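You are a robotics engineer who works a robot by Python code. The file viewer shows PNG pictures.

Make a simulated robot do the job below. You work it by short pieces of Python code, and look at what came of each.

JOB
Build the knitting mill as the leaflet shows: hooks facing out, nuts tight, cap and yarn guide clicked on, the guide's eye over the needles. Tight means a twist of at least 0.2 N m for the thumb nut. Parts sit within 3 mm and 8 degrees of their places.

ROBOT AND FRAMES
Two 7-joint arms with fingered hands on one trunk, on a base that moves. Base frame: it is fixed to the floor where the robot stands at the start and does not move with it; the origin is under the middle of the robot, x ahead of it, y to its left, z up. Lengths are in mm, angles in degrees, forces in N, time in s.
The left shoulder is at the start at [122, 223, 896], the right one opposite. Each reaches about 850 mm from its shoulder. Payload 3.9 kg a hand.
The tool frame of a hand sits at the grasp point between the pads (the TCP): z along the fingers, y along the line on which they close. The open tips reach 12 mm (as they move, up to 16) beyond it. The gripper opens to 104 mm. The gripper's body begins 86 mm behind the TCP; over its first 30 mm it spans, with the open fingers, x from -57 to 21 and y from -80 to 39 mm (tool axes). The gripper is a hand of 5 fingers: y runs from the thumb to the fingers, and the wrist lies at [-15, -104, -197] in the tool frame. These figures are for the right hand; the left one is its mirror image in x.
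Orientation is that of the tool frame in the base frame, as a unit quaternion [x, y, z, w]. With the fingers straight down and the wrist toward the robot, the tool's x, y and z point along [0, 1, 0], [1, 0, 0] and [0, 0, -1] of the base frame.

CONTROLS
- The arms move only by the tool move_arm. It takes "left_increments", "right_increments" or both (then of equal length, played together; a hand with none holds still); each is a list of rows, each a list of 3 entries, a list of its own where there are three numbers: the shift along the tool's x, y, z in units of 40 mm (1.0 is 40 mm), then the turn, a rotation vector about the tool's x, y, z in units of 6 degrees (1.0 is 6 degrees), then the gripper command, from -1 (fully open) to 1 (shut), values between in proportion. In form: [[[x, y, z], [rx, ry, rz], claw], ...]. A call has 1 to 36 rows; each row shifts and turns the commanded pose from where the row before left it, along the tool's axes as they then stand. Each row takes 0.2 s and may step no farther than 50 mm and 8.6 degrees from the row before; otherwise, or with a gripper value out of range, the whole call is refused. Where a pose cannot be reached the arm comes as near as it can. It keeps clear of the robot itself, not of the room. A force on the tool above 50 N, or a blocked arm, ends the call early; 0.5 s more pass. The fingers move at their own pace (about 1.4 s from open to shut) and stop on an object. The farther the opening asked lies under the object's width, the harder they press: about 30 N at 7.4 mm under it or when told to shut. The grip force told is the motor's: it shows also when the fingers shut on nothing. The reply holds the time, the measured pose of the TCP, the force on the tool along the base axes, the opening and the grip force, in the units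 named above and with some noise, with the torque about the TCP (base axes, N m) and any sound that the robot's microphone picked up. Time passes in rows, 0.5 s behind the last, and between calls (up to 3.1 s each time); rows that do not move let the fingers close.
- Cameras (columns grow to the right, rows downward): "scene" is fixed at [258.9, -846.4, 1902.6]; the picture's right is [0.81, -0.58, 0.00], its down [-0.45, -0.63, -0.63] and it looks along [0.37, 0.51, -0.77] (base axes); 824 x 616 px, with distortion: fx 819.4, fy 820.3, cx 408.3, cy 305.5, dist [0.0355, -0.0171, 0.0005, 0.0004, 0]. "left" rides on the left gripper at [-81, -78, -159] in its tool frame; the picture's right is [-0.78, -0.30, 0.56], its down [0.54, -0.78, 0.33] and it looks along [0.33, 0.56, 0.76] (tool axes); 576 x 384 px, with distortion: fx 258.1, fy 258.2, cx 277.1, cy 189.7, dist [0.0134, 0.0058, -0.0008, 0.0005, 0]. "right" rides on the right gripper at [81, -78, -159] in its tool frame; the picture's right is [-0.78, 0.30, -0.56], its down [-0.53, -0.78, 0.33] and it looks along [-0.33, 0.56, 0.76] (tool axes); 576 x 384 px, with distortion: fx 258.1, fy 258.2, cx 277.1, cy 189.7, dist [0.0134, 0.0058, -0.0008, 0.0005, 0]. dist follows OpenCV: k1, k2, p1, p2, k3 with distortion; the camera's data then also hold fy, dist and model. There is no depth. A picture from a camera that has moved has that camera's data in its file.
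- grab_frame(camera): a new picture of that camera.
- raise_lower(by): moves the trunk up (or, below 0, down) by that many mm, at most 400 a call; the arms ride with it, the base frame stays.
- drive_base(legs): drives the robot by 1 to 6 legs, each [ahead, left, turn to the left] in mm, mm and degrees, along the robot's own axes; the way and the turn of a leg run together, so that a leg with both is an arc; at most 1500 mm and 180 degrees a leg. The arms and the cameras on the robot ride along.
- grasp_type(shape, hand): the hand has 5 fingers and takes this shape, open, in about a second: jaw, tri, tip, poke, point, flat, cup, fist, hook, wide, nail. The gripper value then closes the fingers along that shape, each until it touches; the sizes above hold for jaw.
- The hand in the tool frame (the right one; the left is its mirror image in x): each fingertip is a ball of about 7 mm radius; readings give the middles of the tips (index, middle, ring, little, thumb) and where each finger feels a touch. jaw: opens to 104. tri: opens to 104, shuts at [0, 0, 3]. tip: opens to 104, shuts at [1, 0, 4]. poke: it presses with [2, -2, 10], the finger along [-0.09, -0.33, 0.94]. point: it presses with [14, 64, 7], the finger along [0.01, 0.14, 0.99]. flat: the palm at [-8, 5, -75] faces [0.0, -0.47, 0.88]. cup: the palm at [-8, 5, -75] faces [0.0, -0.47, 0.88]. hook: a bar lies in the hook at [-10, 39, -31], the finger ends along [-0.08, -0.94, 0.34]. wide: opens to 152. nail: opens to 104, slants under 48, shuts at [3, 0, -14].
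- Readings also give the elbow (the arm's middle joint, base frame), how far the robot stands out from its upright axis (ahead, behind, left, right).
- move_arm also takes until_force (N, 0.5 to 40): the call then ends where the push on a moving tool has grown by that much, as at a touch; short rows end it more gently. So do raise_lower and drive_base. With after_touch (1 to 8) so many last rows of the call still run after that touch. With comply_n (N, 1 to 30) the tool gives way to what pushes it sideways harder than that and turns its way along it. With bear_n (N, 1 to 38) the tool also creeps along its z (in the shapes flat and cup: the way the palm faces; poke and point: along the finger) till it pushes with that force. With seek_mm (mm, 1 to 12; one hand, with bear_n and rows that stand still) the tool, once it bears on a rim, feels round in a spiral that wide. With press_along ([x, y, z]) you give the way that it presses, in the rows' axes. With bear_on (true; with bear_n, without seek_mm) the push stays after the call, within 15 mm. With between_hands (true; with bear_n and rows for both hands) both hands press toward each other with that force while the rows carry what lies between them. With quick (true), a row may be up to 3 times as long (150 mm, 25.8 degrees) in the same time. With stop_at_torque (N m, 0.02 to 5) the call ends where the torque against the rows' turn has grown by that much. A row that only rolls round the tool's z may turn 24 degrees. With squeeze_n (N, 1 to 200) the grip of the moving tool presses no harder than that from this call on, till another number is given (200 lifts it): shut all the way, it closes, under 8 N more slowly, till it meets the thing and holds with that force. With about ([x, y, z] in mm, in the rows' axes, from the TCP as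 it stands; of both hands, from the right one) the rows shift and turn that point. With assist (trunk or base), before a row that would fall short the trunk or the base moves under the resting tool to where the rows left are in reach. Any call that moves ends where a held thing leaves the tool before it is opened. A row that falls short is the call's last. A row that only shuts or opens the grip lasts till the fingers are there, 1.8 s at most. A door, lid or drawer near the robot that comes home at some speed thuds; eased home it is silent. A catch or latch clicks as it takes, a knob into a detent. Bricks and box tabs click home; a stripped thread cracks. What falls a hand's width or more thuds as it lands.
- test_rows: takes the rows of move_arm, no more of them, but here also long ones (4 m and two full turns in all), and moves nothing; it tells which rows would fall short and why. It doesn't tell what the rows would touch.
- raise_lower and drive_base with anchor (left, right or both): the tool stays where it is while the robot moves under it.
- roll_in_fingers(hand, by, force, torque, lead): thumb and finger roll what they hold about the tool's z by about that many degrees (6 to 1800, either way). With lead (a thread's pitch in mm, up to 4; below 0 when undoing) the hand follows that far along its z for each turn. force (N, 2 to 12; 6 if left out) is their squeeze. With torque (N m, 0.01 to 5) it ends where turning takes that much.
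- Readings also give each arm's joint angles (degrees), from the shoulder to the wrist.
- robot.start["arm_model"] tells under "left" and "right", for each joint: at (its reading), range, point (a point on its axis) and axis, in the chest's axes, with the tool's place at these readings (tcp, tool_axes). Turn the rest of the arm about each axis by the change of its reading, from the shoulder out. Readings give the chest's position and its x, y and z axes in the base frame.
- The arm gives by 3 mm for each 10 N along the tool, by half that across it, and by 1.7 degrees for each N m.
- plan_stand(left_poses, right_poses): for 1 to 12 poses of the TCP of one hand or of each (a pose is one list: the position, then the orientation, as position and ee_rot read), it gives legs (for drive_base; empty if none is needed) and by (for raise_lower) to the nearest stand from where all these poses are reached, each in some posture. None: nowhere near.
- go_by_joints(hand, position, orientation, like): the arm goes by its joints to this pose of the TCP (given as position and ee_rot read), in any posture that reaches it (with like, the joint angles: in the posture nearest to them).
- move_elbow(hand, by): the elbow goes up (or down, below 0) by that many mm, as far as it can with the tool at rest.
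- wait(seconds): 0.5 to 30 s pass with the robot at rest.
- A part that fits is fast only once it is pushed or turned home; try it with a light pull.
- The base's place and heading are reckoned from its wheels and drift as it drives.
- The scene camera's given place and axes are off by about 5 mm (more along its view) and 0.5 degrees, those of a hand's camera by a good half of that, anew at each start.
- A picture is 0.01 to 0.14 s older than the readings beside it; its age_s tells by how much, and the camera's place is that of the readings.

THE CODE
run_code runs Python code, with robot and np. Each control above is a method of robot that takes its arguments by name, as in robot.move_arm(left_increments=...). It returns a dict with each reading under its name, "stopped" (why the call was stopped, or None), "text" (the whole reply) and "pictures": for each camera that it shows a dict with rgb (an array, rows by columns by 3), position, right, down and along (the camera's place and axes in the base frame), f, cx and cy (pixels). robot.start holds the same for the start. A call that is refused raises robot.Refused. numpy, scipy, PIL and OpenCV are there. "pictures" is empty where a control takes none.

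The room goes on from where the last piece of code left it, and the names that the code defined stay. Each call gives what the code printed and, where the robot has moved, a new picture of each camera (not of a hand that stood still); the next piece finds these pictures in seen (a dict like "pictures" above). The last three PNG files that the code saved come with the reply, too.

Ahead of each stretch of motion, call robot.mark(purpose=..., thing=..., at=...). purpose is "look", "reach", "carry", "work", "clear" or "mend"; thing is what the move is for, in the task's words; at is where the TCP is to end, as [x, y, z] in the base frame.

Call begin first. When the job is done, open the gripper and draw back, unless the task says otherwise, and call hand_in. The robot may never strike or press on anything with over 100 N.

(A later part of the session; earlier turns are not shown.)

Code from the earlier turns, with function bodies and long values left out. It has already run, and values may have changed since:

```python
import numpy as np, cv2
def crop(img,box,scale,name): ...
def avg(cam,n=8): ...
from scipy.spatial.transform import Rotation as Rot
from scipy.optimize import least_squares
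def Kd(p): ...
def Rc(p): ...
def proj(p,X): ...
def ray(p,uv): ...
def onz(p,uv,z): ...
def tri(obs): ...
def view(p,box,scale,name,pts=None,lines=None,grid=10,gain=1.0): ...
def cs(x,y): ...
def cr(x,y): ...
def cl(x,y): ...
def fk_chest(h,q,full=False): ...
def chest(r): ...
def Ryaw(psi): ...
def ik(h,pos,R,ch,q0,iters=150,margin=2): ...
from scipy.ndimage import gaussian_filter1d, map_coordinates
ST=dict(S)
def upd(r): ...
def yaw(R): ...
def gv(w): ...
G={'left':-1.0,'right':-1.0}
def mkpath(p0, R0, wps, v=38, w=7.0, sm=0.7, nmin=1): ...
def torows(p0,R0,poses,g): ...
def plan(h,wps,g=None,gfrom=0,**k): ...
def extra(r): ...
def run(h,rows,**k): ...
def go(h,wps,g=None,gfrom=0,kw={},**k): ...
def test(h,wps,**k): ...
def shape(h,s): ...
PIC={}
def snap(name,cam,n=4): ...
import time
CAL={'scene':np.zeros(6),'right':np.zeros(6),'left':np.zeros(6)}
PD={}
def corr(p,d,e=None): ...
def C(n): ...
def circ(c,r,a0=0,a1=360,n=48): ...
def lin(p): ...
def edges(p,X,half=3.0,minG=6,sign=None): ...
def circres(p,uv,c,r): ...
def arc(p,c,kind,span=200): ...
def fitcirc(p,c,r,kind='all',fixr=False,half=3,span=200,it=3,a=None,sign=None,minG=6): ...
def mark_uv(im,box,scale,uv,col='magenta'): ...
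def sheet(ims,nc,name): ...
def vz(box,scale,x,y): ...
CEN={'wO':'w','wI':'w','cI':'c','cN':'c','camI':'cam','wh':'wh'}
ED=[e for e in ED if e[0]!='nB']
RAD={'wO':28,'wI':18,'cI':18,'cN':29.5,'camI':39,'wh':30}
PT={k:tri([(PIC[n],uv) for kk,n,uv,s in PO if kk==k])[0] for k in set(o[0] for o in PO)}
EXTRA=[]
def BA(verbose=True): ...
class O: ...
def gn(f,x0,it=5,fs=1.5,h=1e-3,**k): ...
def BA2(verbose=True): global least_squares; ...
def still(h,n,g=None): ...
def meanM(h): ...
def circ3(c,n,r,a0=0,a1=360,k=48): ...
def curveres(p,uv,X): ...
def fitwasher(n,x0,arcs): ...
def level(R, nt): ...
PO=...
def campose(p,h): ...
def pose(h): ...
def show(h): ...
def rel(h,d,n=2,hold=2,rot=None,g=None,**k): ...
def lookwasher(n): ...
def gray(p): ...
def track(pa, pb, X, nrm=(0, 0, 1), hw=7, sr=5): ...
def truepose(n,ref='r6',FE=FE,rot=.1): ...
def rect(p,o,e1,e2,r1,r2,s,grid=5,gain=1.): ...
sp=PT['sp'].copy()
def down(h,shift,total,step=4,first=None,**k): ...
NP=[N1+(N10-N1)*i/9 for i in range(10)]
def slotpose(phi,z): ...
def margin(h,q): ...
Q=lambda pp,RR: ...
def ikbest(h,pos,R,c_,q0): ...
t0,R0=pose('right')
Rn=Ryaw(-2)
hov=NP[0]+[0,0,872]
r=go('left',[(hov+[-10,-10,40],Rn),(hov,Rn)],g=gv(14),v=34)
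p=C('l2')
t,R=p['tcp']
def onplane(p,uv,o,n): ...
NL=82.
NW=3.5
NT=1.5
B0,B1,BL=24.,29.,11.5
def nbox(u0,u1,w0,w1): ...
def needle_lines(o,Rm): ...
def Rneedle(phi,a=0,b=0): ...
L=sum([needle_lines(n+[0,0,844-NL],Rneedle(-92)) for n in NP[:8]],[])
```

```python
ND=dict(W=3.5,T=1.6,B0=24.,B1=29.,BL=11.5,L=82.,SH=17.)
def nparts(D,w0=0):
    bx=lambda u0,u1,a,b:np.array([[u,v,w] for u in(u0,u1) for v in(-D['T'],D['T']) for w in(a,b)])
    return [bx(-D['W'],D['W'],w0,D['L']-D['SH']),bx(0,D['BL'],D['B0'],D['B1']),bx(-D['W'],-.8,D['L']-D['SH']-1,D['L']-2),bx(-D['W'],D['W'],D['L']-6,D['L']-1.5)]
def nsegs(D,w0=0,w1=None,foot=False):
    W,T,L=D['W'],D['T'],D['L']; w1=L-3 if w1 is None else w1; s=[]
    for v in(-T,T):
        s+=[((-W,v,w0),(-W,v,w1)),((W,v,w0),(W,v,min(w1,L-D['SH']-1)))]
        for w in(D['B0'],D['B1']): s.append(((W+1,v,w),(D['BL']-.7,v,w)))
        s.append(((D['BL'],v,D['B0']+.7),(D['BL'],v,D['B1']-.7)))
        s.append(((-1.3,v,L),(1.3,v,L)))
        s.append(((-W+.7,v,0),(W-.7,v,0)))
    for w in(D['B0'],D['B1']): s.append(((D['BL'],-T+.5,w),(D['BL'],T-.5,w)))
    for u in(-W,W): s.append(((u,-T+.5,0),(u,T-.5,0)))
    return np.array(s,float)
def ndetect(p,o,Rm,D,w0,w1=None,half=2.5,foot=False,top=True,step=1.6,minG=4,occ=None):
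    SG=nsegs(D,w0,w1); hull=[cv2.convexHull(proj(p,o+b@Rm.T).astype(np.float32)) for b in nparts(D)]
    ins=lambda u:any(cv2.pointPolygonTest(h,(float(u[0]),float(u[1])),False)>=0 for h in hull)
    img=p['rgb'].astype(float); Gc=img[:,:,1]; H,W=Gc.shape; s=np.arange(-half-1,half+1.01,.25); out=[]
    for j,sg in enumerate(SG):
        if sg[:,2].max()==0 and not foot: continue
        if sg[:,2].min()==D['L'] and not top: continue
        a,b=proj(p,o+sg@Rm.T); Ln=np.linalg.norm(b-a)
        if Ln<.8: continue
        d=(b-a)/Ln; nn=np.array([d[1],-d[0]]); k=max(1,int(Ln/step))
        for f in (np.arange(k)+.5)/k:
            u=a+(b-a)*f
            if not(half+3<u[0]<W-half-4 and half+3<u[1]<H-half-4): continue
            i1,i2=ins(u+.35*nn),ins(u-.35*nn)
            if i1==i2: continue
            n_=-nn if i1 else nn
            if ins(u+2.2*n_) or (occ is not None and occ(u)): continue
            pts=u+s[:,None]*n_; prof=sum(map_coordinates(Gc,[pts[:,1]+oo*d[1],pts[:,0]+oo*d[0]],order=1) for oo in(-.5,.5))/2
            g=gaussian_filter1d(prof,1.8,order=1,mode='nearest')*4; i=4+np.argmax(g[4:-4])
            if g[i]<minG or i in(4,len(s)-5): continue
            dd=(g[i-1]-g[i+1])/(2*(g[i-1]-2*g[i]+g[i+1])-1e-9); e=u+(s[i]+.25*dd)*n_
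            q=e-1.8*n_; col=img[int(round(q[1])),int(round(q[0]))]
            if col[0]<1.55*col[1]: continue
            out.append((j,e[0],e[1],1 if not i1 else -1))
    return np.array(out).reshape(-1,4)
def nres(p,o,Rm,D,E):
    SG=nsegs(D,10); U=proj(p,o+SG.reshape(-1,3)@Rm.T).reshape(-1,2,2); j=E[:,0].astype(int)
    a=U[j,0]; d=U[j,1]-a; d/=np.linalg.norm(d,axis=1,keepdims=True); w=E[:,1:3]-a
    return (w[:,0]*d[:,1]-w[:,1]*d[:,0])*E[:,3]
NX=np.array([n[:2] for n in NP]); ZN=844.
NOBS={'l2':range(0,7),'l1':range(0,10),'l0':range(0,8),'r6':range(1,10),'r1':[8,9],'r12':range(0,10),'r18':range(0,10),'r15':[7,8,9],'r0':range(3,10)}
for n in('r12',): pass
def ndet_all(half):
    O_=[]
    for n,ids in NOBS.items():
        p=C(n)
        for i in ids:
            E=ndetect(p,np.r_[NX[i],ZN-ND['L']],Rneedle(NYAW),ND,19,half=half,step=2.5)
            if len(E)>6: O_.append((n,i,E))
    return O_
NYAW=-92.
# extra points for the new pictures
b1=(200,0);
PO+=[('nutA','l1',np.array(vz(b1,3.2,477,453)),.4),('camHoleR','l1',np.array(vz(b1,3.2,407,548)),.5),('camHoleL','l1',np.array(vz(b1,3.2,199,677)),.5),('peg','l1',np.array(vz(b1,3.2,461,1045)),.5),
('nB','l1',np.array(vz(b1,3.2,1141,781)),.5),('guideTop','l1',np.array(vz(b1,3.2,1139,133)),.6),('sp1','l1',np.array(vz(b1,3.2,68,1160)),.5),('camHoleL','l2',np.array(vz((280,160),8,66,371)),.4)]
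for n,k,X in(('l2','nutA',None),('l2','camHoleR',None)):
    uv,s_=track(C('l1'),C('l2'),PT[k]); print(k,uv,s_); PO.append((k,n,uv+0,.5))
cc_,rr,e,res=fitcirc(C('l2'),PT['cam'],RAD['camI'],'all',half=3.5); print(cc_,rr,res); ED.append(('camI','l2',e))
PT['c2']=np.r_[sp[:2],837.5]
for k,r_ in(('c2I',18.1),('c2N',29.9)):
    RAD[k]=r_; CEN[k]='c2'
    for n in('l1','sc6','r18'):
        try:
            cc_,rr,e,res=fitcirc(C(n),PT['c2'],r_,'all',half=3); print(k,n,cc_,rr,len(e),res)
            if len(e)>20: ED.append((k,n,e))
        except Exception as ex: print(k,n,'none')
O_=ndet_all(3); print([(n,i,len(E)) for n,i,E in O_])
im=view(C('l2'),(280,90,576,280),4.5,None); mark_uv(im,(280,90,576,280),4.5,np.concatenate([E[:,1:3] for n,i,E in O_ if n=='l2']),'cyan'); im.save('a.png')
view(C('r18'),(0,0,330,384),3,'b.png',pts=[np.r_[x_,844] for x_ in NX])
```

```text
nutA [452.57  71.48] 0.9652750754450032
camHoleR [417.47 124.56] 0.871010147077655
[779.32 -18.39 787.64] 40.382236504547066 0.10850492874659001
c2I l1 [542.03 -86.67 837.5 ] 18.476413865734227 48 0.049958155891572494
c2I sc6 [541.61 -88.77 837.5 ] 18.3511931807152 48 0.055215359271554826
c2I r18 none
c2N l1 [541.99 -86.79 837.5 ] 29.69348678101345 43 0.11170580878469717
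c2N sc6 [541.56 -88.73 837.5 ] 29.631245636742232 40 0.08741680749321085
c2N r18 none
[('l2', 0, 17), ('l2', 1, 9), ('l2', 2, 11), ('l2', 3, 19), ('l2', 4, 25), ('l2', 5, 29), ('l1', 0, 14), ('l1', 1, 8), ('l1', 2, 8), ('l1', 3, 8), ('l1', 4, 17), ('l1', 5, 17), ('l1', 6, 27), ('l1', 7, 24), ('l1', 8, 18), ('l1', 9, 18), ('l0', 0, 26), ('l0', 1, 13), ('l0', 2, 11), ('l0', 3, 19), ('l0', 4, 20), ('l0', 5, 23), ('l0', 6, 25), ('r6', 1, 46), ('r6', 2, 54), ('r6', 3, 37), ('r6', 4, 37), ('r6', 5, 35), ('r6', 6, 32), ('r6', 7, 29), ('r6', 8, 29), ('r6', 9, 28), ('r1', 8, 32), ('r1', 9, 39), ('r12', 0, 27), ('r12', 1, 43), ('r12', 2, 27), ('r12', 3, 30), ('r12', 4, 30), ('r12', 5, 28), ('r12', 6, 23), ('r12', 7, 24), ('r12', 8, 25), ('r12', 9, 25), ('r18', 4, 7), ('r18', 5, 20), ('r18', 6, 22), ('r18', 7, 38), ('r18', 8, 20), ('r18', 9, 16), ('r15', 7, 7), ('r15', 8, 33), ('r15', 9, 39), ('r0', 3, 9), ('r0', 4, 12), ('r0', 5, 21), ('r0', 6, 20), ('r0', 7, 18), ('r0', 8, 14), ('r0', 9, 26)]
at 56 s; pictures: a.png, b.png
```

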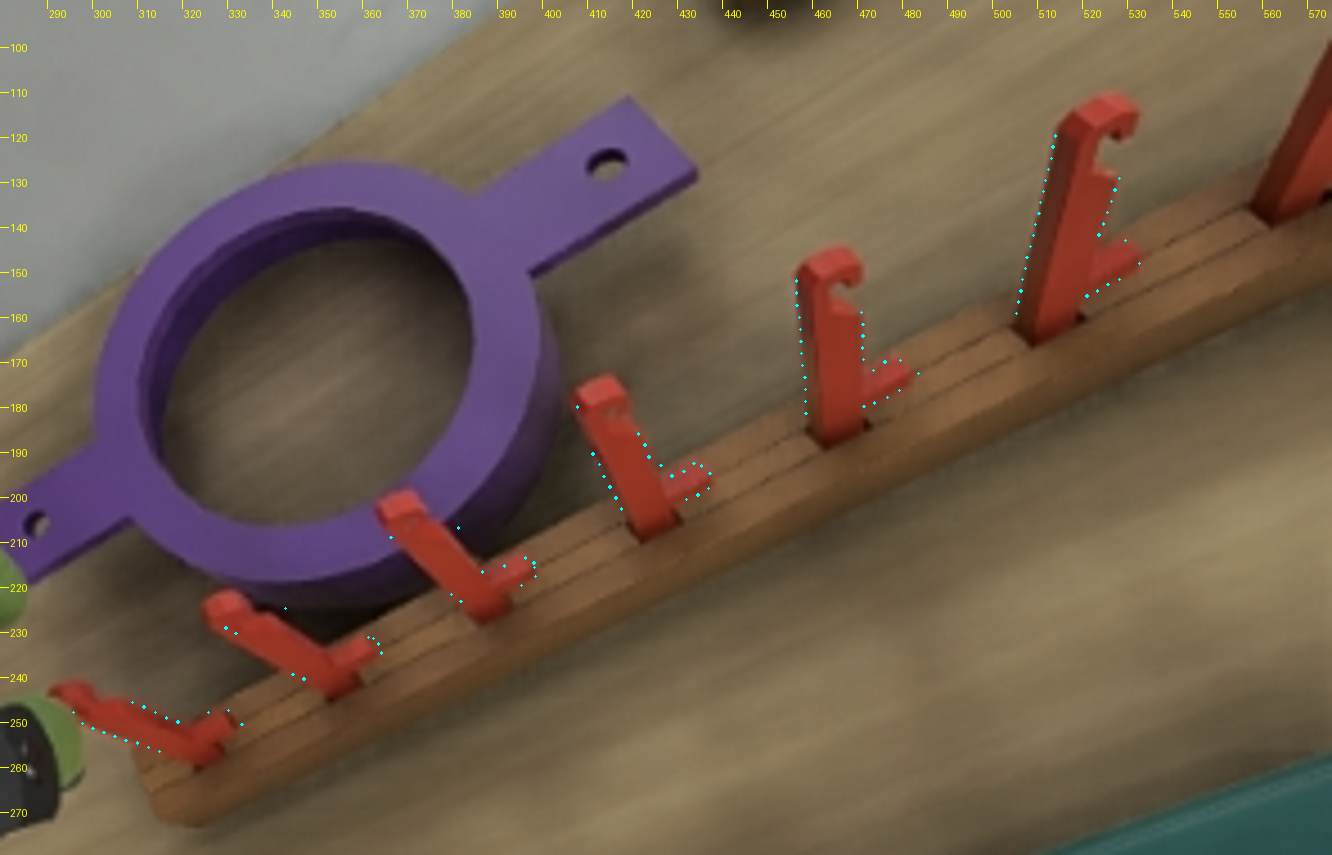

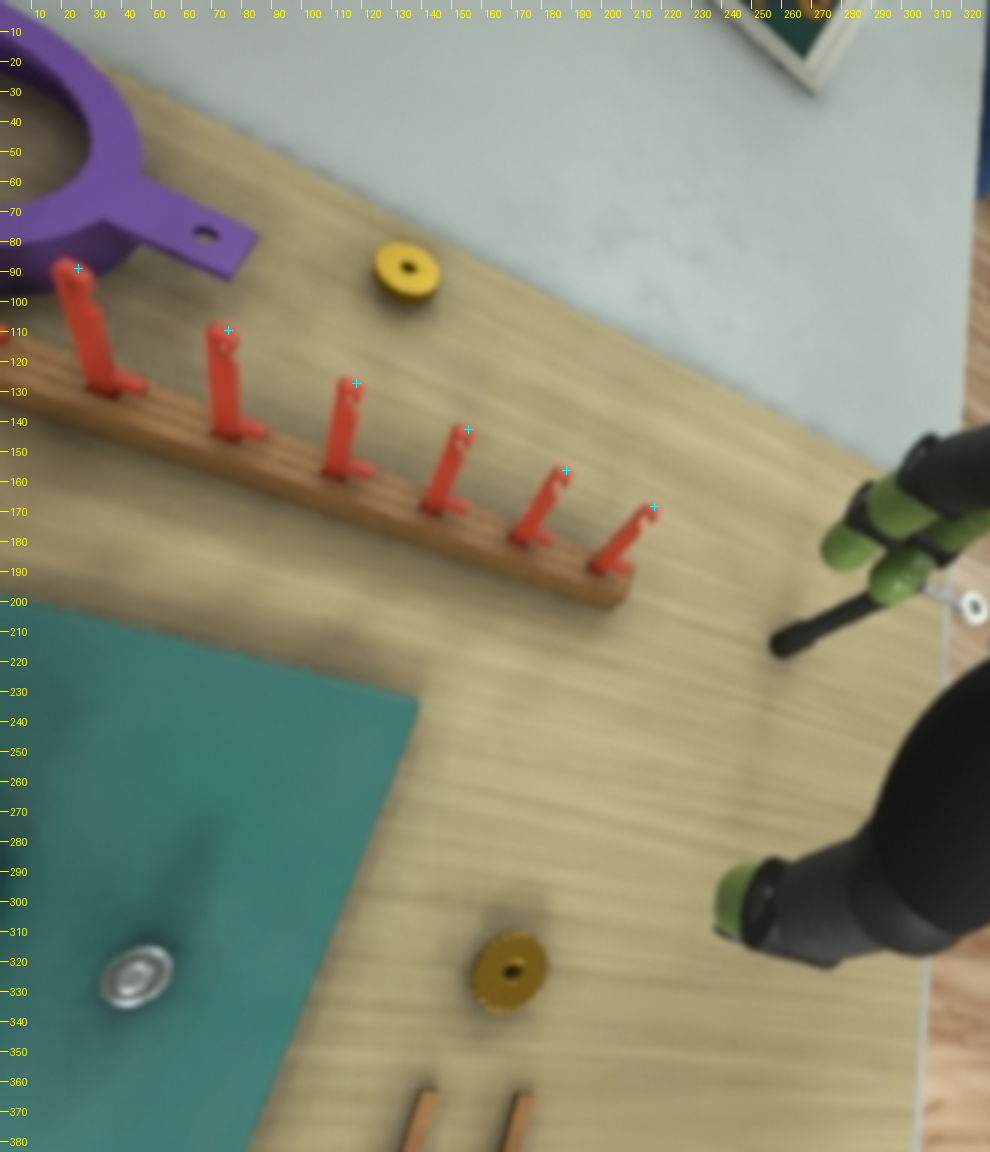

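```python
import inspect
def ndetect(p,o,Rm,D,w0,w1=None,half=2.5,foot=False,top=True,step=1.6,minG=2.5,occ=None):
    SG=nsegs(D,w0,w1); hull=[cv2.convexHull(proj(p,o+b@Rm.T).astype(np.float32)) for b in nparts(D)]
    ins=lambda u:any(cv2.pointPolygonTest(h,(float(u[0]),float(u[1])),False)>=0 for h in hull)
    img=p['rgb'].astype(float); Gc=img@np.array([-.45,1,.1]); H,W=Gc.shape; s=np.arange(-half-1,half+1.01,.25); out=[]
    for j,sg in enumerate(SG):
        if sg[:,2].max()==0 and not foot: continue
        if sg[:,2].min()==D['L'] and not top: continue
        a,b=proj(p,o+sg@Rm.T); Ln=np.linalg.norm(b-a)
        if Ln<.8: continue
        d=(b-a)/Ln; nn=np.array([d[1],-d[0]]); k=max(1,int(Ln/step))
        for f in (np.arange(k)+.5)/k:
            u=a+(b-a)*f
            if not(half+3<u[0]<W-half-4 and half+3<u[1]<H-half-4): continue
            i1,i2=ins(u+.35*nn),ins(u-.35*nn)
            if i1==i2: continue
            n_=-nn if i1 else nn
            if ins(u+2.2*n_) or (occ is not None and occ(u)): continue
            pts=u+s[:,None]*n_; prof=sum(map_coordinates(Gc,[pts[:,1]+oo*d[1],pts[:,0]+oo*d[0]],order=1) for oo in(-.5,.5))/2
            g=gaussian_filter1d(prof,1.8,order=1,mode='nearest')*4; i=4+np.argmax(g[4:-4])
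            if g[i]<minG or i in(4,len(s)-5): continue
            dd=(g[i-1]-g[i+1])/(2*(g[i-1]-2*g[i]+g[i+1])-1e-9); e=u+(s[i]+.25*dd)*n_
            q=e-1.8*n_; col=img[int(round(q[1])),int(round(q[0]))]
            if col[0]<1.7*col[1]: continue
            out.append((j,e[0],e[1],1 if not i1 else -1))
    return np.array(out).reshape(-1,4)
BO=np.zeros(3)
for n in PIC: PIC[n]['drv']=1 if n in('l1','l2','r19') else 0
def boff(p,bo):
    if p['cam']=='scene' or not p.get('drv',1): return p
    Rz=Rot.from_euler('z',bo[2],degrees=True).as_matrix(); o=np.array([600,-100,0.]); q=dict(p)
    q['position']=Rz@(p['position']-o)+o+[bo[0],bo[1],0]
    for k in('right','down','along'): q[k]=Rz@p[k]
    return q
def C(n): return corr(boff(PIC[n],BO),CAL[PIC[n]['cam']],PD.get(n))
def TP(n): # tool pose that goes with the corrected picture
    return campose(corr(boff(PIC[n],BO),PD.get(n,np.zeros(6))),PIC[n]['cam'])
BIAS={'left':0.,'right':0.}
def BA3(O_,verbose=True):
    global BO,NX,ZN,NYAW
    pics=sorted(set([o[1] for o in PO]+[e[1] for e in ED]+[o[0] for o in O_])); hp=[n for n in pics if PIC[n]['cam']!='scene']
    pk=sorted(set([o[0] for o in PO]+[CEN[e[0]] for e in ED])); rk=sorted(set(e[0] for e in ED)); cams=['scene','right','left']; dk=['W','T','B0','B1','BL']
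    blocks=[('cal',np.array([CAL[c] for c in cams])),('pd',np.array([PD.get(n,np.zeros(6)) for n in hp])),('pt',np.array([PT[k] for k in pk])),('rd',np.array([RAD[k] for k in rk])),('b',np.zeros(len(ED))),('bo',BO),('nx',NX),('nz',np.array([ZN,NYAW])),('nd',np.array([ND[k] for k in dk])),('nb',np.array([BIAS['left'],BIAS['right']]))]
    x0=np.concatenate([b.ravel() for _,b in blocks])
    def un(x):
        o=0;d={}
        for k,b in blocks: d[k]=x[o:o+b.size].reshape(b.shape); o+=b.size
        return d
    sub=[e[2][np.linspace(0,len(e[2])-1,min(10,len(e[2]))).astype(int)] for e in ED]; cache={}
    def memo(key,args,fn):
        kb=np.concatenate([np.ravel(a) for a in args]).tobytes(); c=cache.setdefault(key,{})
        if kb not in c:
            if len(c)>3: c.pop(list(c)[1])
            c[kb]=fn()
        return c[kb]
    def f(x,det=False):
        d=un(x); cal=dict(zip(cams,d['cal'])); pd=dict(zip(hp,d['pd'])); pt=dict(zip(pk,d['pt'])); rd=dict(zip(rk,d['rd'])); D={**ND,**dict(zip(dk,d['nd']))}
        ky={n:np.r_[cal[PIC[n]['cam']],pd.get(n,[]),d['bo']*PIC[n].get('drv',1)] for n in pics}
        cp={n:memo(('c',n),[ky[n]],lambda:corr(boff(PIC[n],d['bo']),cal[PIC[n]['cam']],pd.get(n))) for n in pics}; R=[];Dt=[]
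        for j,(k,n,uv,s) in enumerate(PO):
            e=memo(('p',j),[ky[n],pt[k]],lambda:proj(cp[n],pt[k])[0]-uv); R.append(e/s); Dt.append((k,n,e))
        for j,((k,n,_),uv,bb) in enumerate(zip(ED,sub,d['b'])):
            e=memo(('e',j),[ky[n],pt[CEN[k]],rd[k],bb],lambda:circres(cp[n],uv,pt[CEN[k]],rd[k]+bb*np.linalg.norm(pt[CEN[k]]-cp[n]['position'])/cp[n]['f'])); R.append(e/.35); Dt.append((k,n,np.array([np.sqrt(np.mean(e**2)),bb])))
        for j,(n,i,E) in enumerate(O_):
            e=memo(('n',j),[ky[n],d['nx'][i],d['nz'],d['nd']],lambda:nres(cp[n],np.r_[d['nx'][i],d['nz'][0]-D['L']],Rneedle(d['nz'][1]),D,E))-d['nb'][0 if PIC[n]['cam']=='left' else 1]; R.append(e/.6); Dt.append(('n%d'%i,n,np.array([np.median(abs(e))])))
        R+=[d['b']/.2,cal['scene']/[4,4,8,.4,.4,.4],d['bo']/[4,4,.5],d['nb']/.15,(d['nd']-[3.5,1.6,24,29,11.5])/[.5,.5,3,3,1]]
        for c in cams[1:]: R.append(cal[c]/[2,2,3,.25,.25,.25])
        for n in hp: R.append(pd[n]/[.9,.9,.9,.1,.1,.1])
        for g in EXTRA: R.append(np.atleast_1d(g({**PT,**pt},{**RAD,**rd})))
        return Dt if det else np.concatenate(R)
    o=gn(f,x0,it=3,fs=1.0); d=un(o.x); sd=un(np.sqrt(np.diag(np.linalg.pinv(o.jac.T@o.jac))))
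    CAL.update(zip(cams,d['cal']));PD.update(zip(hp,d['pd']));PT.update(zip(pk,d['pt']));RAD.update(zip(rk,d['rd'])); ND.update(zip(dk,d['nd'])); BO=d['bo'];NX=d['nx'];ZN,NYAW=d['nz'];BIAS['left'],BIAS['right']=d['nb']
    print('cost',round(o.cost,1),len(o.fun),'BO',BO,'ZN,NYAW',d['nz'],'nd',d['nd'],'bias',d['nb'])
    for c,s in zip(cams,sd['cal']): print(c,CAL[c],'+-',s)
    if verbose:
        for k,s in zip(pk,sd['pt']): print(k,PT[k],'+-',s)
        print(NX.T,np.linalg.norm(np.diff(NX,axis=0),axis=1)); print({k:round(float(RAD[k]),2) for k in rk})
        for n in hp: print(n,PD[n])
        for k,n,e in f(o.x,True):
            if np.abs(e).max()>.6: print('  res',k,n,e)
PO=[o for o in PO if not(o[1]=='l2' and o[0] in('nutA','camHoleR'))]
PO+=[('camHoleR','l2',np.array(vz((280,90),4.5,607,162)),.4),('nutA','r18',np.array(vz((0,0),3,408,267)),.4),('camHoleR','r18',np.array(vz((0,0),3,205,235)),.4),('nB','r18',np.array(vz((0,0),3,512,971)),.4),
('axle','r18',np.array(vz((0,0),3,136,978)),.6),('axle','l1',np.array(vz(b1,3.2,836,911)),.5),('axle','sc3',np.array(vz((240,300),9,553,803)),.5)]
PT['axle']=tri([(C(n),uv) for kk,n,uv,s in PO if kk=='axle'])[0]
t0=time.time(); BA3([],False)
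for it in range(2):
    O_=ndet_all(3 if it==0 else 2); BA3(O_,it==1)
print(time.time()-t0)
L=sum([needle_lines(np.r_[x_,ZN-NL],Rneedle(NYAW)) for x_ in NX[:8]],[])
box=(280,90,576,280); im=view(C('l2'),box,4.5,None,lines=L); mark_uv(im,box,4.5,np.concatenate([E[:,1:3] for n,i,E in O_ if n=='l2']),'yellow'); im.save('a.png')
```

```text
cost 47.5 482 BO [-0.12 -0.9  -0.04] ZN,NYAW [844. -92.] nd [ 3.5  1.6 24.  29.  11.5] bias [0. 0.]
scene [ 0.16  0.98 -2.14  0.44 -0.03  0.03] +- [3.   2.93 3.47 0.13 0.13 0.14]
right [-1.11 -0.34  3.81  0.44 -0.    0.02] +- [1.25 1.26 1.44 0.14 0.12 0.14]
left [ 2.43  0.63  1.    0.22 -0.04 -0.04] +- [1.75 1.49 1.51 0.16 0.16 0.16]
cost 818.7 2033 BO [ 0.51 -0.59 -0.01] ZN,NYAW [846.05 -92.78] nd [ 3.21  1.79 25.25 28.64 11.27] bias [ 0.1  -0.08]
scene [-2.17  5.98 -3.68  0.12 -0.22  0.1 ] +- [3.02 3.02 3.12 0.12 0.13 0.12]
right [-2.5  -0.15  4.04  0.   -0.17 -0.39] +- [1.2  1.17 1.35 0.11 0.09 0.12]
left [ 2.72  1.47  0.76 -0.3   0.35  0.04] +- [1.6  1.47 1.41 0.14 0.12 0.14]
cost 522.6 2112 BO [ 0.38 -1.21  0.03] ZN,NYAW [845.82 -92.89] nd [ 3.13  1.84 25.74 28.88 11.31] bias [ 0.18 -0.05]
scene [-3.08  6.39 -3.56  0.11 -0.26  0.1 ] +- [3.09 3.03 3.08 0.12 0.13 0.12]
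right [-2.53  0.35  4.   -0.05 -0.17 -0.4 ] +- [1.17 1.18 1.37 0.1  0.09 0.11]
left [ 3.46  2.15  0.72 -0.38  0.43  0.06] +- [1.66 1.53 1.42 0.14 0.11 0.13]
axle [ 540.32 -168.38  808.13] +- [1.34 1.39 1.79]
c [ 772.91 -259.61  817.15] +- [1.27 1.25 0.92]
c2 [543.11 -88.92 838.66] +- [1.34 1.46 1.3 ]
cam [781.35 -18.75 789.48] +- [1.39 1.39 1.02]
camHoleL [783.3   56.17 791.22] +- [1.8  1.65 1.94]
camHoleR [778.04 -94.7  789.62] +- [1.38 1.34 1.09]
eye [ 700.13 -403.46  869.19] +- [1.39 1.31 0.96]
guideTop [ 701.33 -368.59  870.47] +- [1.47 1.36 1.2 ]
nB [ 545.4  -269.75  772.45] +- [1.32 1.33 1.16]
nutA [ 815.29 -153.25  775.49] +- [1.44 1.33 1.16]
peg [546.74 -12.49 790.99] +- [1.41 1.45 1.39]
sp [543.21 -87.28 806.67] +- [1.33 1.39 0.99]
sp1 [565.39 205.44 811.15] +- [1.71 2.79 3.06]
sp2 [505.57 206.37 814.28] +- [1.76 2.87 4.01]
studFar [619.15 -90.66 844.95] +- [1.34 1.37 1.1 ]
studFarB [619.25 -89.92 778.79] +- [1.44 1.43 1.42]
studNear [467.37 -83.57 841.4 ] +- [1.43 1.52 1.3 ]
studNearB [467.92 -83.21 777.33] +- [1.47 1.57 1.68]
w [ 614.28 -408.15  762.38] +- [1.32 1.29 0.73]
wh [788.43 150.99 781.53] +- [1.71 1.69 1.65]
[[ 714.74  713.19  711.51  710.28  709.24  707.94  706.58  705.28  703.6   702.13]
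 [  43.48    9.48  -24.39  -58.24  -92.19 -126.08 -159.98 -193.96 -227.84 -261.68]] [34.03 33.92 33.86 33.97 33.91 33.93 34.   33.93 33.86]
{'c2I': 18.34, 'c2N': 29.52, 'cI': 17.85, 'cN': 29.93, 'camI': 40.08, 'spT': 17.6, 'wI': 18.66, 'wO': 29.05, 'wh': 31.31}
l0 [-0.07  0.09 -0.54  0.   -0.   -0.01]
l1 [ 1.31  0.55 -0.17  0.03 -0.06 -0.05]
l2 [-0.35 -0.27  1.1  -0.09  0.16  0.09]
r0 [-0.15  0.34 -0.09  0.11 -0.03  0.12]
r1 [-0.13 -0.66 -0.16 -0.02 -0.11 -0.08]
r12 [-0.76  0.8  -0.34  0.02  0.45 -0.04]
r15 [ 0.39  0.67 -0.37 -0.14 -0.06 -0.02]
r18 [ 1.17  0.24 -0.07 -0.04 -0.1   0.07]
r2 [-0.1  -1.55  0.78 -0.01  0.02  0.01]
r6 [-0.49 -0.33  0.82  0.06  0.2  -0.07]
  res sp1 sc0 [0.36 1.08]
  res eye r6 [ 0.22 -0.9 ]
  res studFar sc1 [-0.22 -0.8 ]
  res n1 l2 [0.98]
  res n2 l1 [0.8]
  res n3 l1 [0.86]
  res n1 l0 [0.67]
16.04295039176941
at 56 s; pictures: a.png
```

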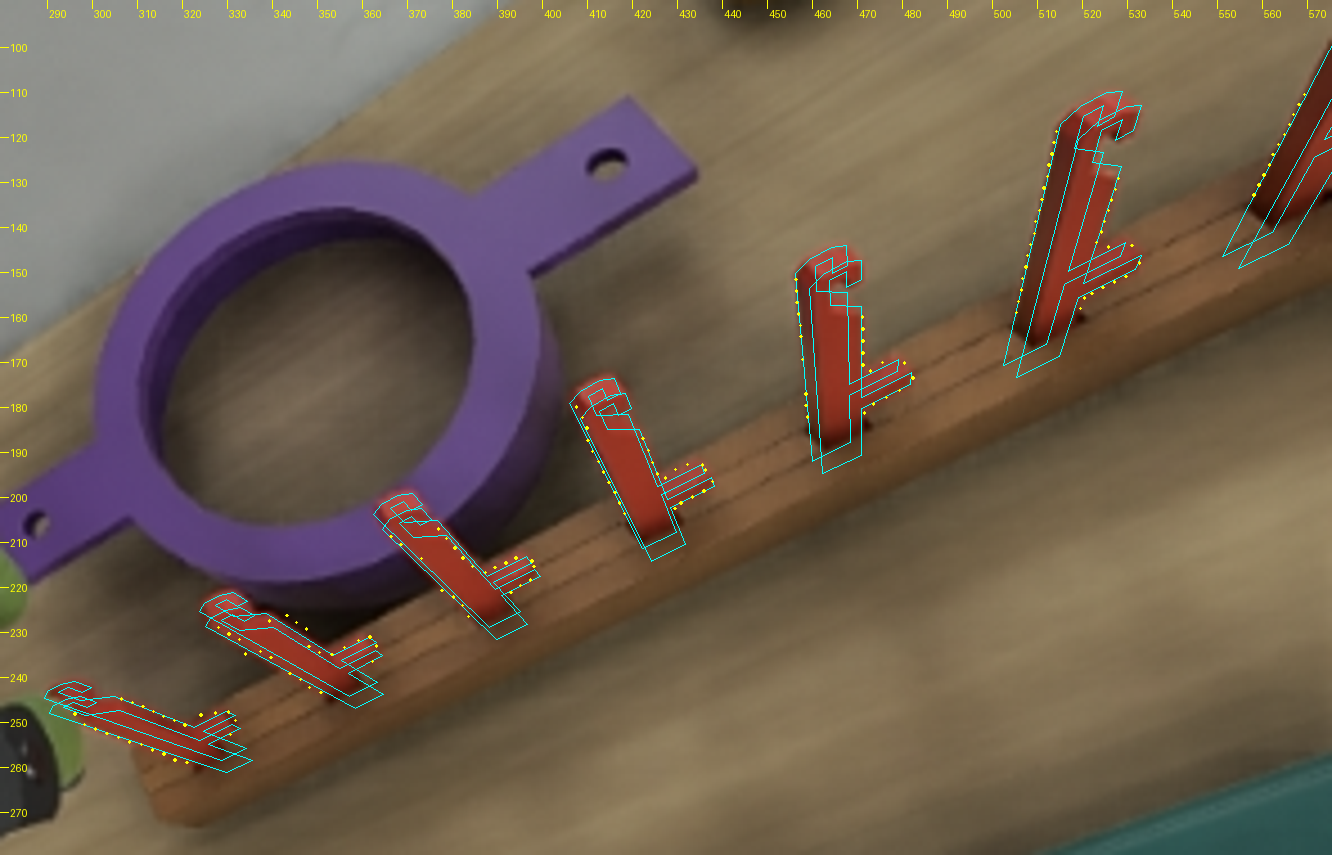

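```python
p=C('l2'); t,R=TP('l2'); print(t,ST['left_position'])
tips=p['tips']
box=(255,195,310,275)
view(p,box,14,'a.png',pts=t+tips@R.T,grid=5,gain=1.3)
def fitball(p,c,r,a0,a1):
    a=np.radians(np.linspace(a0,a1,24)); c=np.array(c,float); img=p['rgb'].astype(float)@np.array([-.8,1,-.2]); s=np.arange(-3,3.01,.25)
    for it in range(3):
        E=[]
        for aa in a:
            n_=np.array([np.cos(aa),np.sin(aa)]); pts=c+(r+s)[:,None]*n_
            g=-gaussian_filter1d(map_coordinates(img,[pts[:,1],pts[:,0]],order=1),2,order=1,mode='nearest'); i=g.argmax(); E.append(pts[i])
        E=np.array(E); o=least_squares(lambda x:np.linalg.norm(E-x[:2],axis=1)-x[2],np.r_[c,r],loss='cauchy',f_scale=.3); c,r=o.x[:2],o.x[2]
    return c,r
cI_,rI=fitball(p,(277.5,221),8,-20,140); X=onplane(p,[cI_],t+R[:,2]*tips[0,2],R[:,2])[0]; print(cI_,rI,R.T@(X-t),rI*np.linalg.norm(X-p['position'])/p['f'],tips[0])
cT_,rT=fitball(p,(288,254),9.5,-110,50); X=onplane(p,[cT_],t+R[:,2]*tips[4,2],R[:,2])[0]; print(cT_,rT,R.T@(X-t),rT*np.linalg.norm(X-p['position'])/p['f'],tips[4])
print('needle top in tool',R.T@(np.r_[NX[0],ZN]-t))
```

```text
[713.98  40.28 871.25] [712.5, 41.3, 868.0]
[277.59 221.57] 8.057015888717917 [-1.91 12.87  3.5 ] 6.295914535879194 [-1.  12.8  3.5]
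[286.68 255.59] 11.868712482016504 [ -0.04 -14.98   3.2 ] 8.7797575543072 [ -0.4 -15.5   3.2]
needle top in tool [ 3.35  0.53 25.42]
at 56 s; pictures: a.png
```

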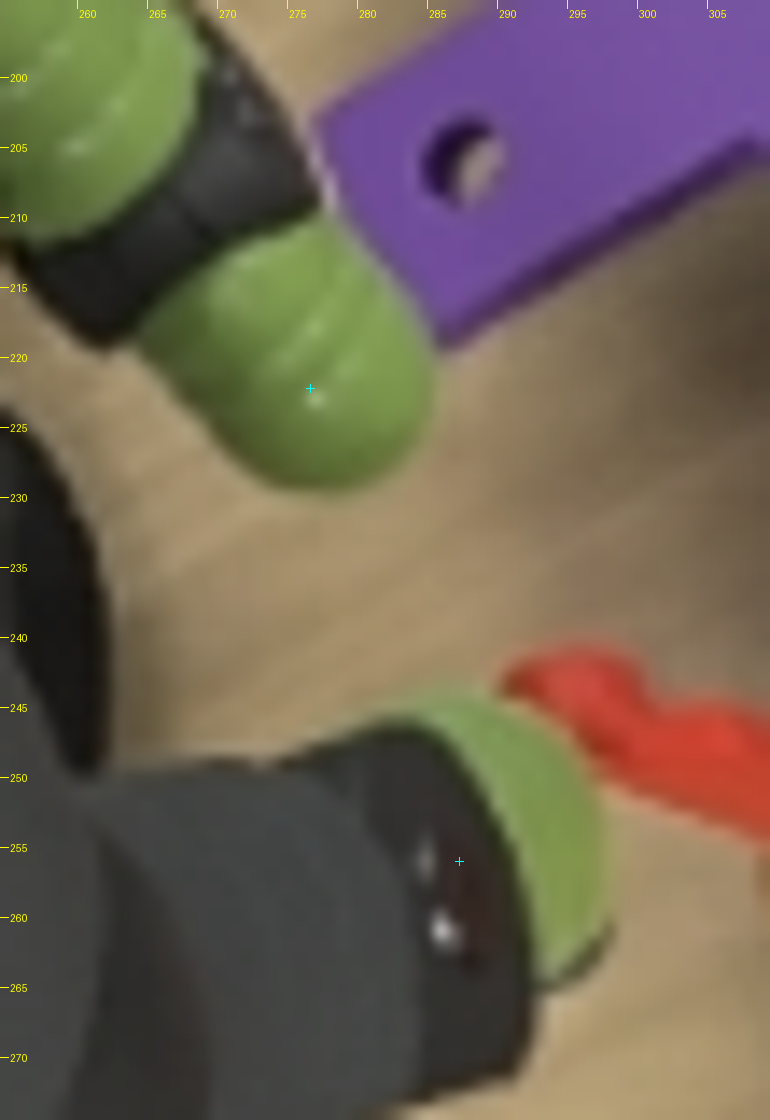

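```python
ND.update(W=3.3,T=1.75,B0=25.,B1=29.,BL=11.3)
PIN=np.array([-.9,0,3.3])
d=np.r_[NX[0],ZN-5]-(t+R@PIN); print(d)
t0,R0=pose('left'); Rg=Ryaw(-2.6); dR=Rg@R.T
rows=torows(t0,R0,mkpath(t0,R0,[(t0+np.r_[d[:2],-10],dR@R0),(t0+d,dR@R0)],v=10),G['left'])
r=run('left',rows)
def locrack(n,ids,half=3,sig=1.0):
    # true pose of a picture from the needles in the rack
    PD[n]=np.zeros(6)
    for hf in(half,2,2):
        p=C(n); Os=[(i,ndetect(p,np.r_[NX[i],ZN-ND['L']],Rneedle(NYAW),ND,19,half=hf,step=2.0)) for i in ids]; Os=[(i,E) for i,E in Os if len(E)>5]
        pb=corr(boff(PIC[n],BO),CAL[PIC[n]['cam']])
        def f(x):
            q=corr(pb,x); return np.concatenate([(nres(q,np.r_[NX[i],ZN-ND['L']],Rneedle(NYAW),ND,E)-.1)/.6 for i,E in Os]+[x[:3]/sig,x[3:]/.1])
        o=gn(f,PD[n],it=3,fs=1.); PD[n]=o.x
    return o.x,len(o.fun),np.median(abs(o.fun))*.6
snap('l3','left'); print(locrack('l3',range(0,7))); p=C('l3'); t,R=TP('l3'); print(t,'needle top in tool',R.T@(np.r_[NX[0],ZN]-t),ST['left_fingertips'])
view(p,(250,190,380,280),10,'a.png',lines=sum([needle_lines(np.r_[x_,ZN-NL],Rneedle(NYAW)) for x_ in NX[:3]],[]))
```

```text
[  0.77   4.12 -27.14]
left pos [710.8   47.13 842.94] read [711.9, 47.1, 842.2] yaw -3.0 tilt 0.3 F [-0.4, -0.9, 0.1] T [-0.01, -0.02, -0.01] w 11.8 grip 0.0 q [116.1, 42.8, -66.9, 80.1, 67.7, -83.5, 30.8] stop None
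  >> left joints allow a turn about the tool's z of: [80.0, -110.0]
(array([-1.09, -2.32, -0.16, -0.19,  0.1 ,  0.11]), 229, np.float64(0.24319135467895375))
[713.76  45.3  844.69] needle top in tool [-1.76  1.07 -1.13] [[-1.0, 12.8, 3.5], [9.8, -3.7, -47.0], [25.0, -7.0, -55.0], [36.2, -7.7, -61.8], [-0.4, -15.5, 3.2]]
at 57 s; pictures: scene, left, a.png
```

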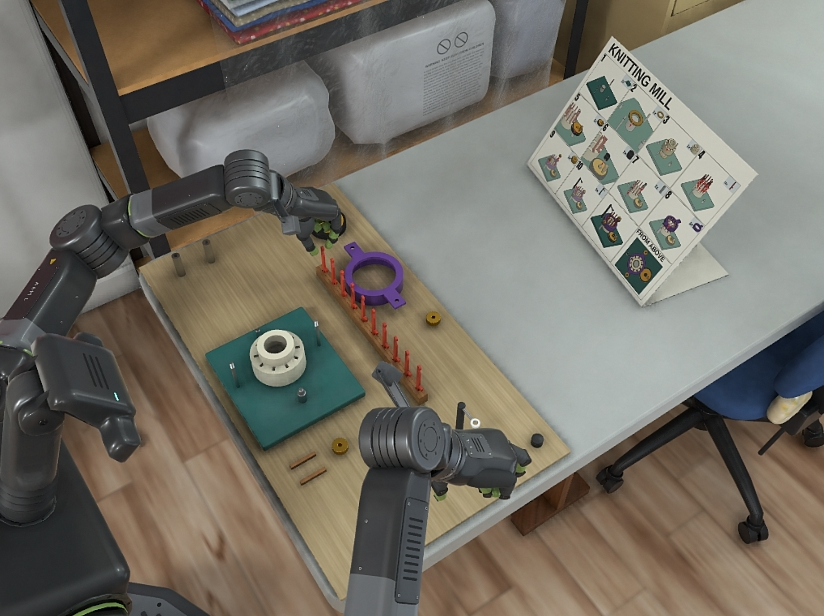

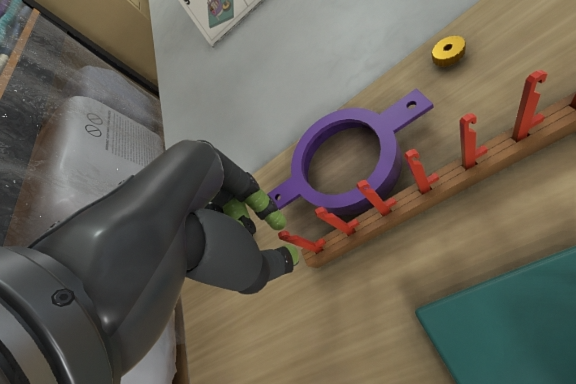

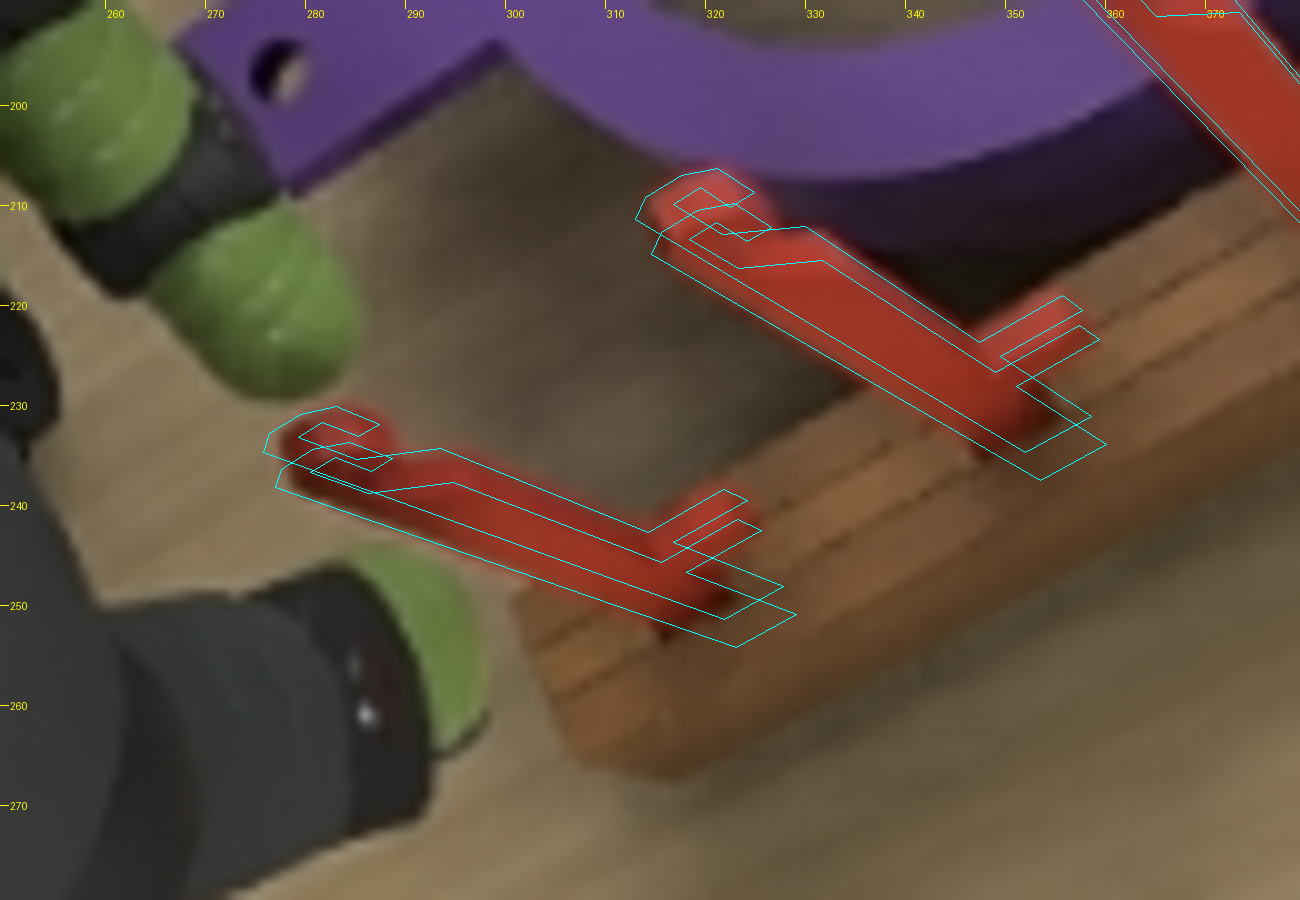

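```python
Z0=ZN-82; ND['L']=80.5; ND['SH']=17.; ZN=Z0+ND['L']; NL=80.5
d=np.r_[NX[0],ZN-5]-(t+R@PIN); print(d)
t0,R0=pose('left')
r=run('left',torows(t0,R0,[(t0+d,R0)],G['left'])+still('left',1)+still('left',1,1.0),squeeze_n=7)
print(ST['left_fingertips'])
def fitneedle(p,o,phi,a=0,b=0,w0=19,w1=None,foot=False,sig=(3,3,.5,3,4,4),halves=(3,2,2),piv=75,occ=None,extra=None,top=True):
    # pose about a pivot on the axis: x,y,z of the pivot, yaw, two tilts
    Rm=Rneedle(phi,a,b); x0=np.r_[o+Rm@[0,0,piv],phi,a,b]; x=x0.copy()
    def un(x):
        Rm=Rneedle(*x[3:]); return x[:3]-Rm@[0,0,piv],Rm
    for hf in halves:
        E=ndetect(p,*un(x),ND,w0,w1,half=hf,foot=foot,step=1.2,occ=occ,top=top)
        f=lambda x:np.r_[(nres(p,*un(x),ND,E)-.1)/.5,(x-x0)/sig,extra(*un(x)) if extra else []]
        oo=gn(f,x,it=3,fs=1.); x=oo.x
    return x,un(x),E,np.median(abs(oo.fun[:len(E)]))*.5
snap('l4','left'); print(locrack('l4',range(1,7))); p=C('l4'); t,R=TP('l4')
x,(o,Rm),E,res=fitneedle(p,np.r_[NX[0],Z0],NYAW,w1=62,top=False); print(x,len(E),res,'pivot in tool',R.T@(x[:3]-t))
box=(250,190,380,280); im=view(p,box,10,None,lines=needle_lines(o,Rm)); mark_uv(im,box,10,E[:,1:3],'yellow'); im.save('a.png')
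```

```text
[ 1.03 -0.92 -2.08]
left pos [715.06  44.49 841.84] read [712.3, 46.6, 840.7] yaw -3.0 tilt 0.5 F [-0.4, 1.0, -0.5] T [0.02, 0.0, 0.03] w 0.0 grip 6.7 q [116.0, 42.5, -66.9, 79.7, 67.6, -83.3, 30.7] stop None
  >> left_mean force: [-0.16, 0.02, -0.06] | left_touch: [[-1.4, 1.7, 4.1], -, -, -, [0.2, -1.7, 2.6]] | right_mean force: [0.22, -0.35, 0.06] | left joints allow a turn about the tool's z of: [80.0, -110.0]
[[-1.9, 6.8, 3.4], [9.0, -3.8, -48.5], [25.1, -7.2, -57.1], [37.1, -7.7, -62.7], [-0.2, -8.3, 2.2]]
(array([-1.01,  0.56, -0.63, -0.27,  0.21,  0.04]), 201, np.float64(0.314537929101801))
[717.09  43.1  838.87 -93.39  -2.11   0.1 ] 45 0.09658651991673253 pivot in tool [-1.14  1.23  4.37]
at 58 s; pictures: scene, left, a.png
```

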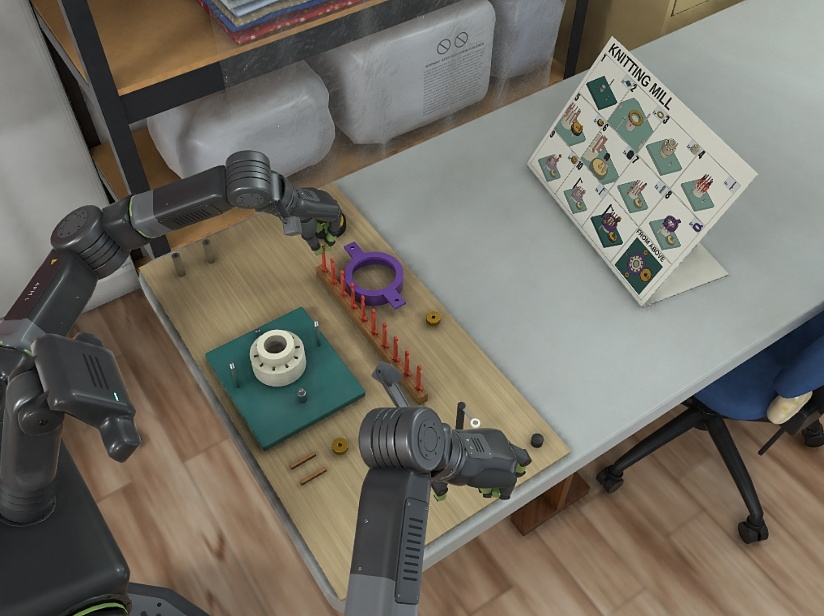

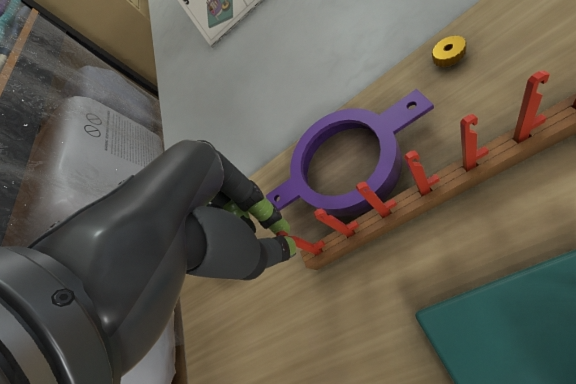

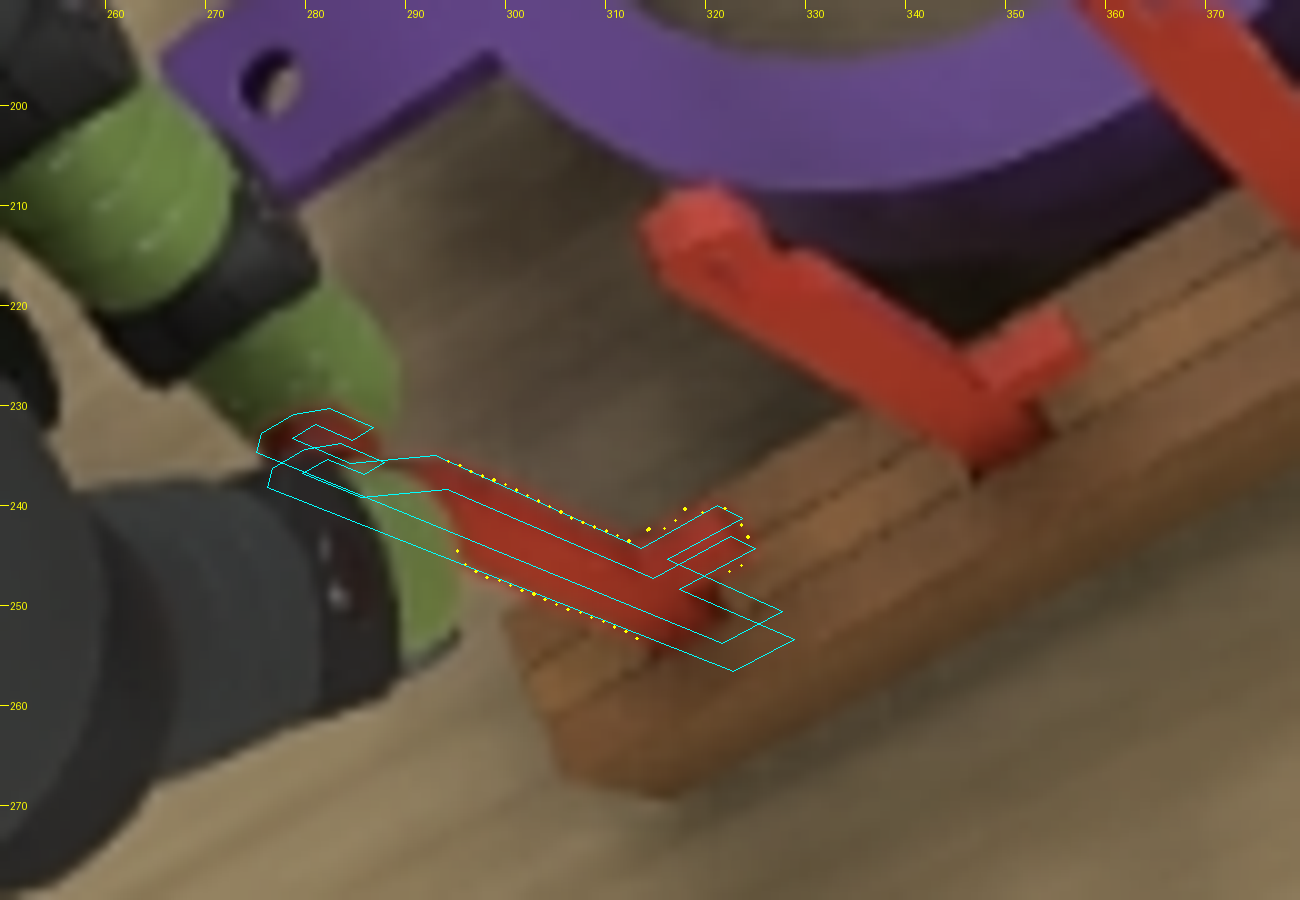

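```python
NT_=(R.T@(x[:3]-t),R.T@Rm)
t0,R0=pose('left')
robot.mark(purpose='carry',thing='needle 1',at=[561,-116,878])
r=go('left',[(t0+[0,0,20],R0,7),(t0+[0,0,90],R0)],v=25)
print(ST['left_fingertips'])
snap('l5','left'); print(locrack('l5',range(1,9))); p=C('l5'); t,R=TP('l5')
Rm=R@NT_[1]; o=t+R@NT_[0]-Rm@[0,0,75]
box=(265,215,345,275); view(p,box,15,'a.png',lines=needle_lines(o,Rm),grid=5); view(p,box,15,'b.png',grid=5)
```

```text
left pos [712.24  43.58 933.63] read [711.8, 44.4, 932.3] yaw -3.0 tilt 0.4 F [-0.3, 0.3, 0.1] T [0.01, 0.0, -0.02] w 0.0 grip 7.1 q [125.4, 36.5, -63.9, 69.1, 69.4, -91.8, 25.2] stop None
  >> left_touch: [[-1.5, 1.4, 4.1], -, -, -, [-0.3, -1.4, 2.6]] | left joints allow a turn about the tool's z of: [60.0, -90.0]
[[-1.9, 6.8, 3.4], [9.5, -1.9, -58.0], [25.0, -4.8, -65.5], [37.4, -5.7, -71.5], [0.1, -6.9, 2.6]]
(array([ 0.32, -0.05, -0.29, -0.07,  0.06,  0.21]), 143, np.float64(0.2555850742232757))
at 61 s; pictures: scene, left, a.png, b.png
```

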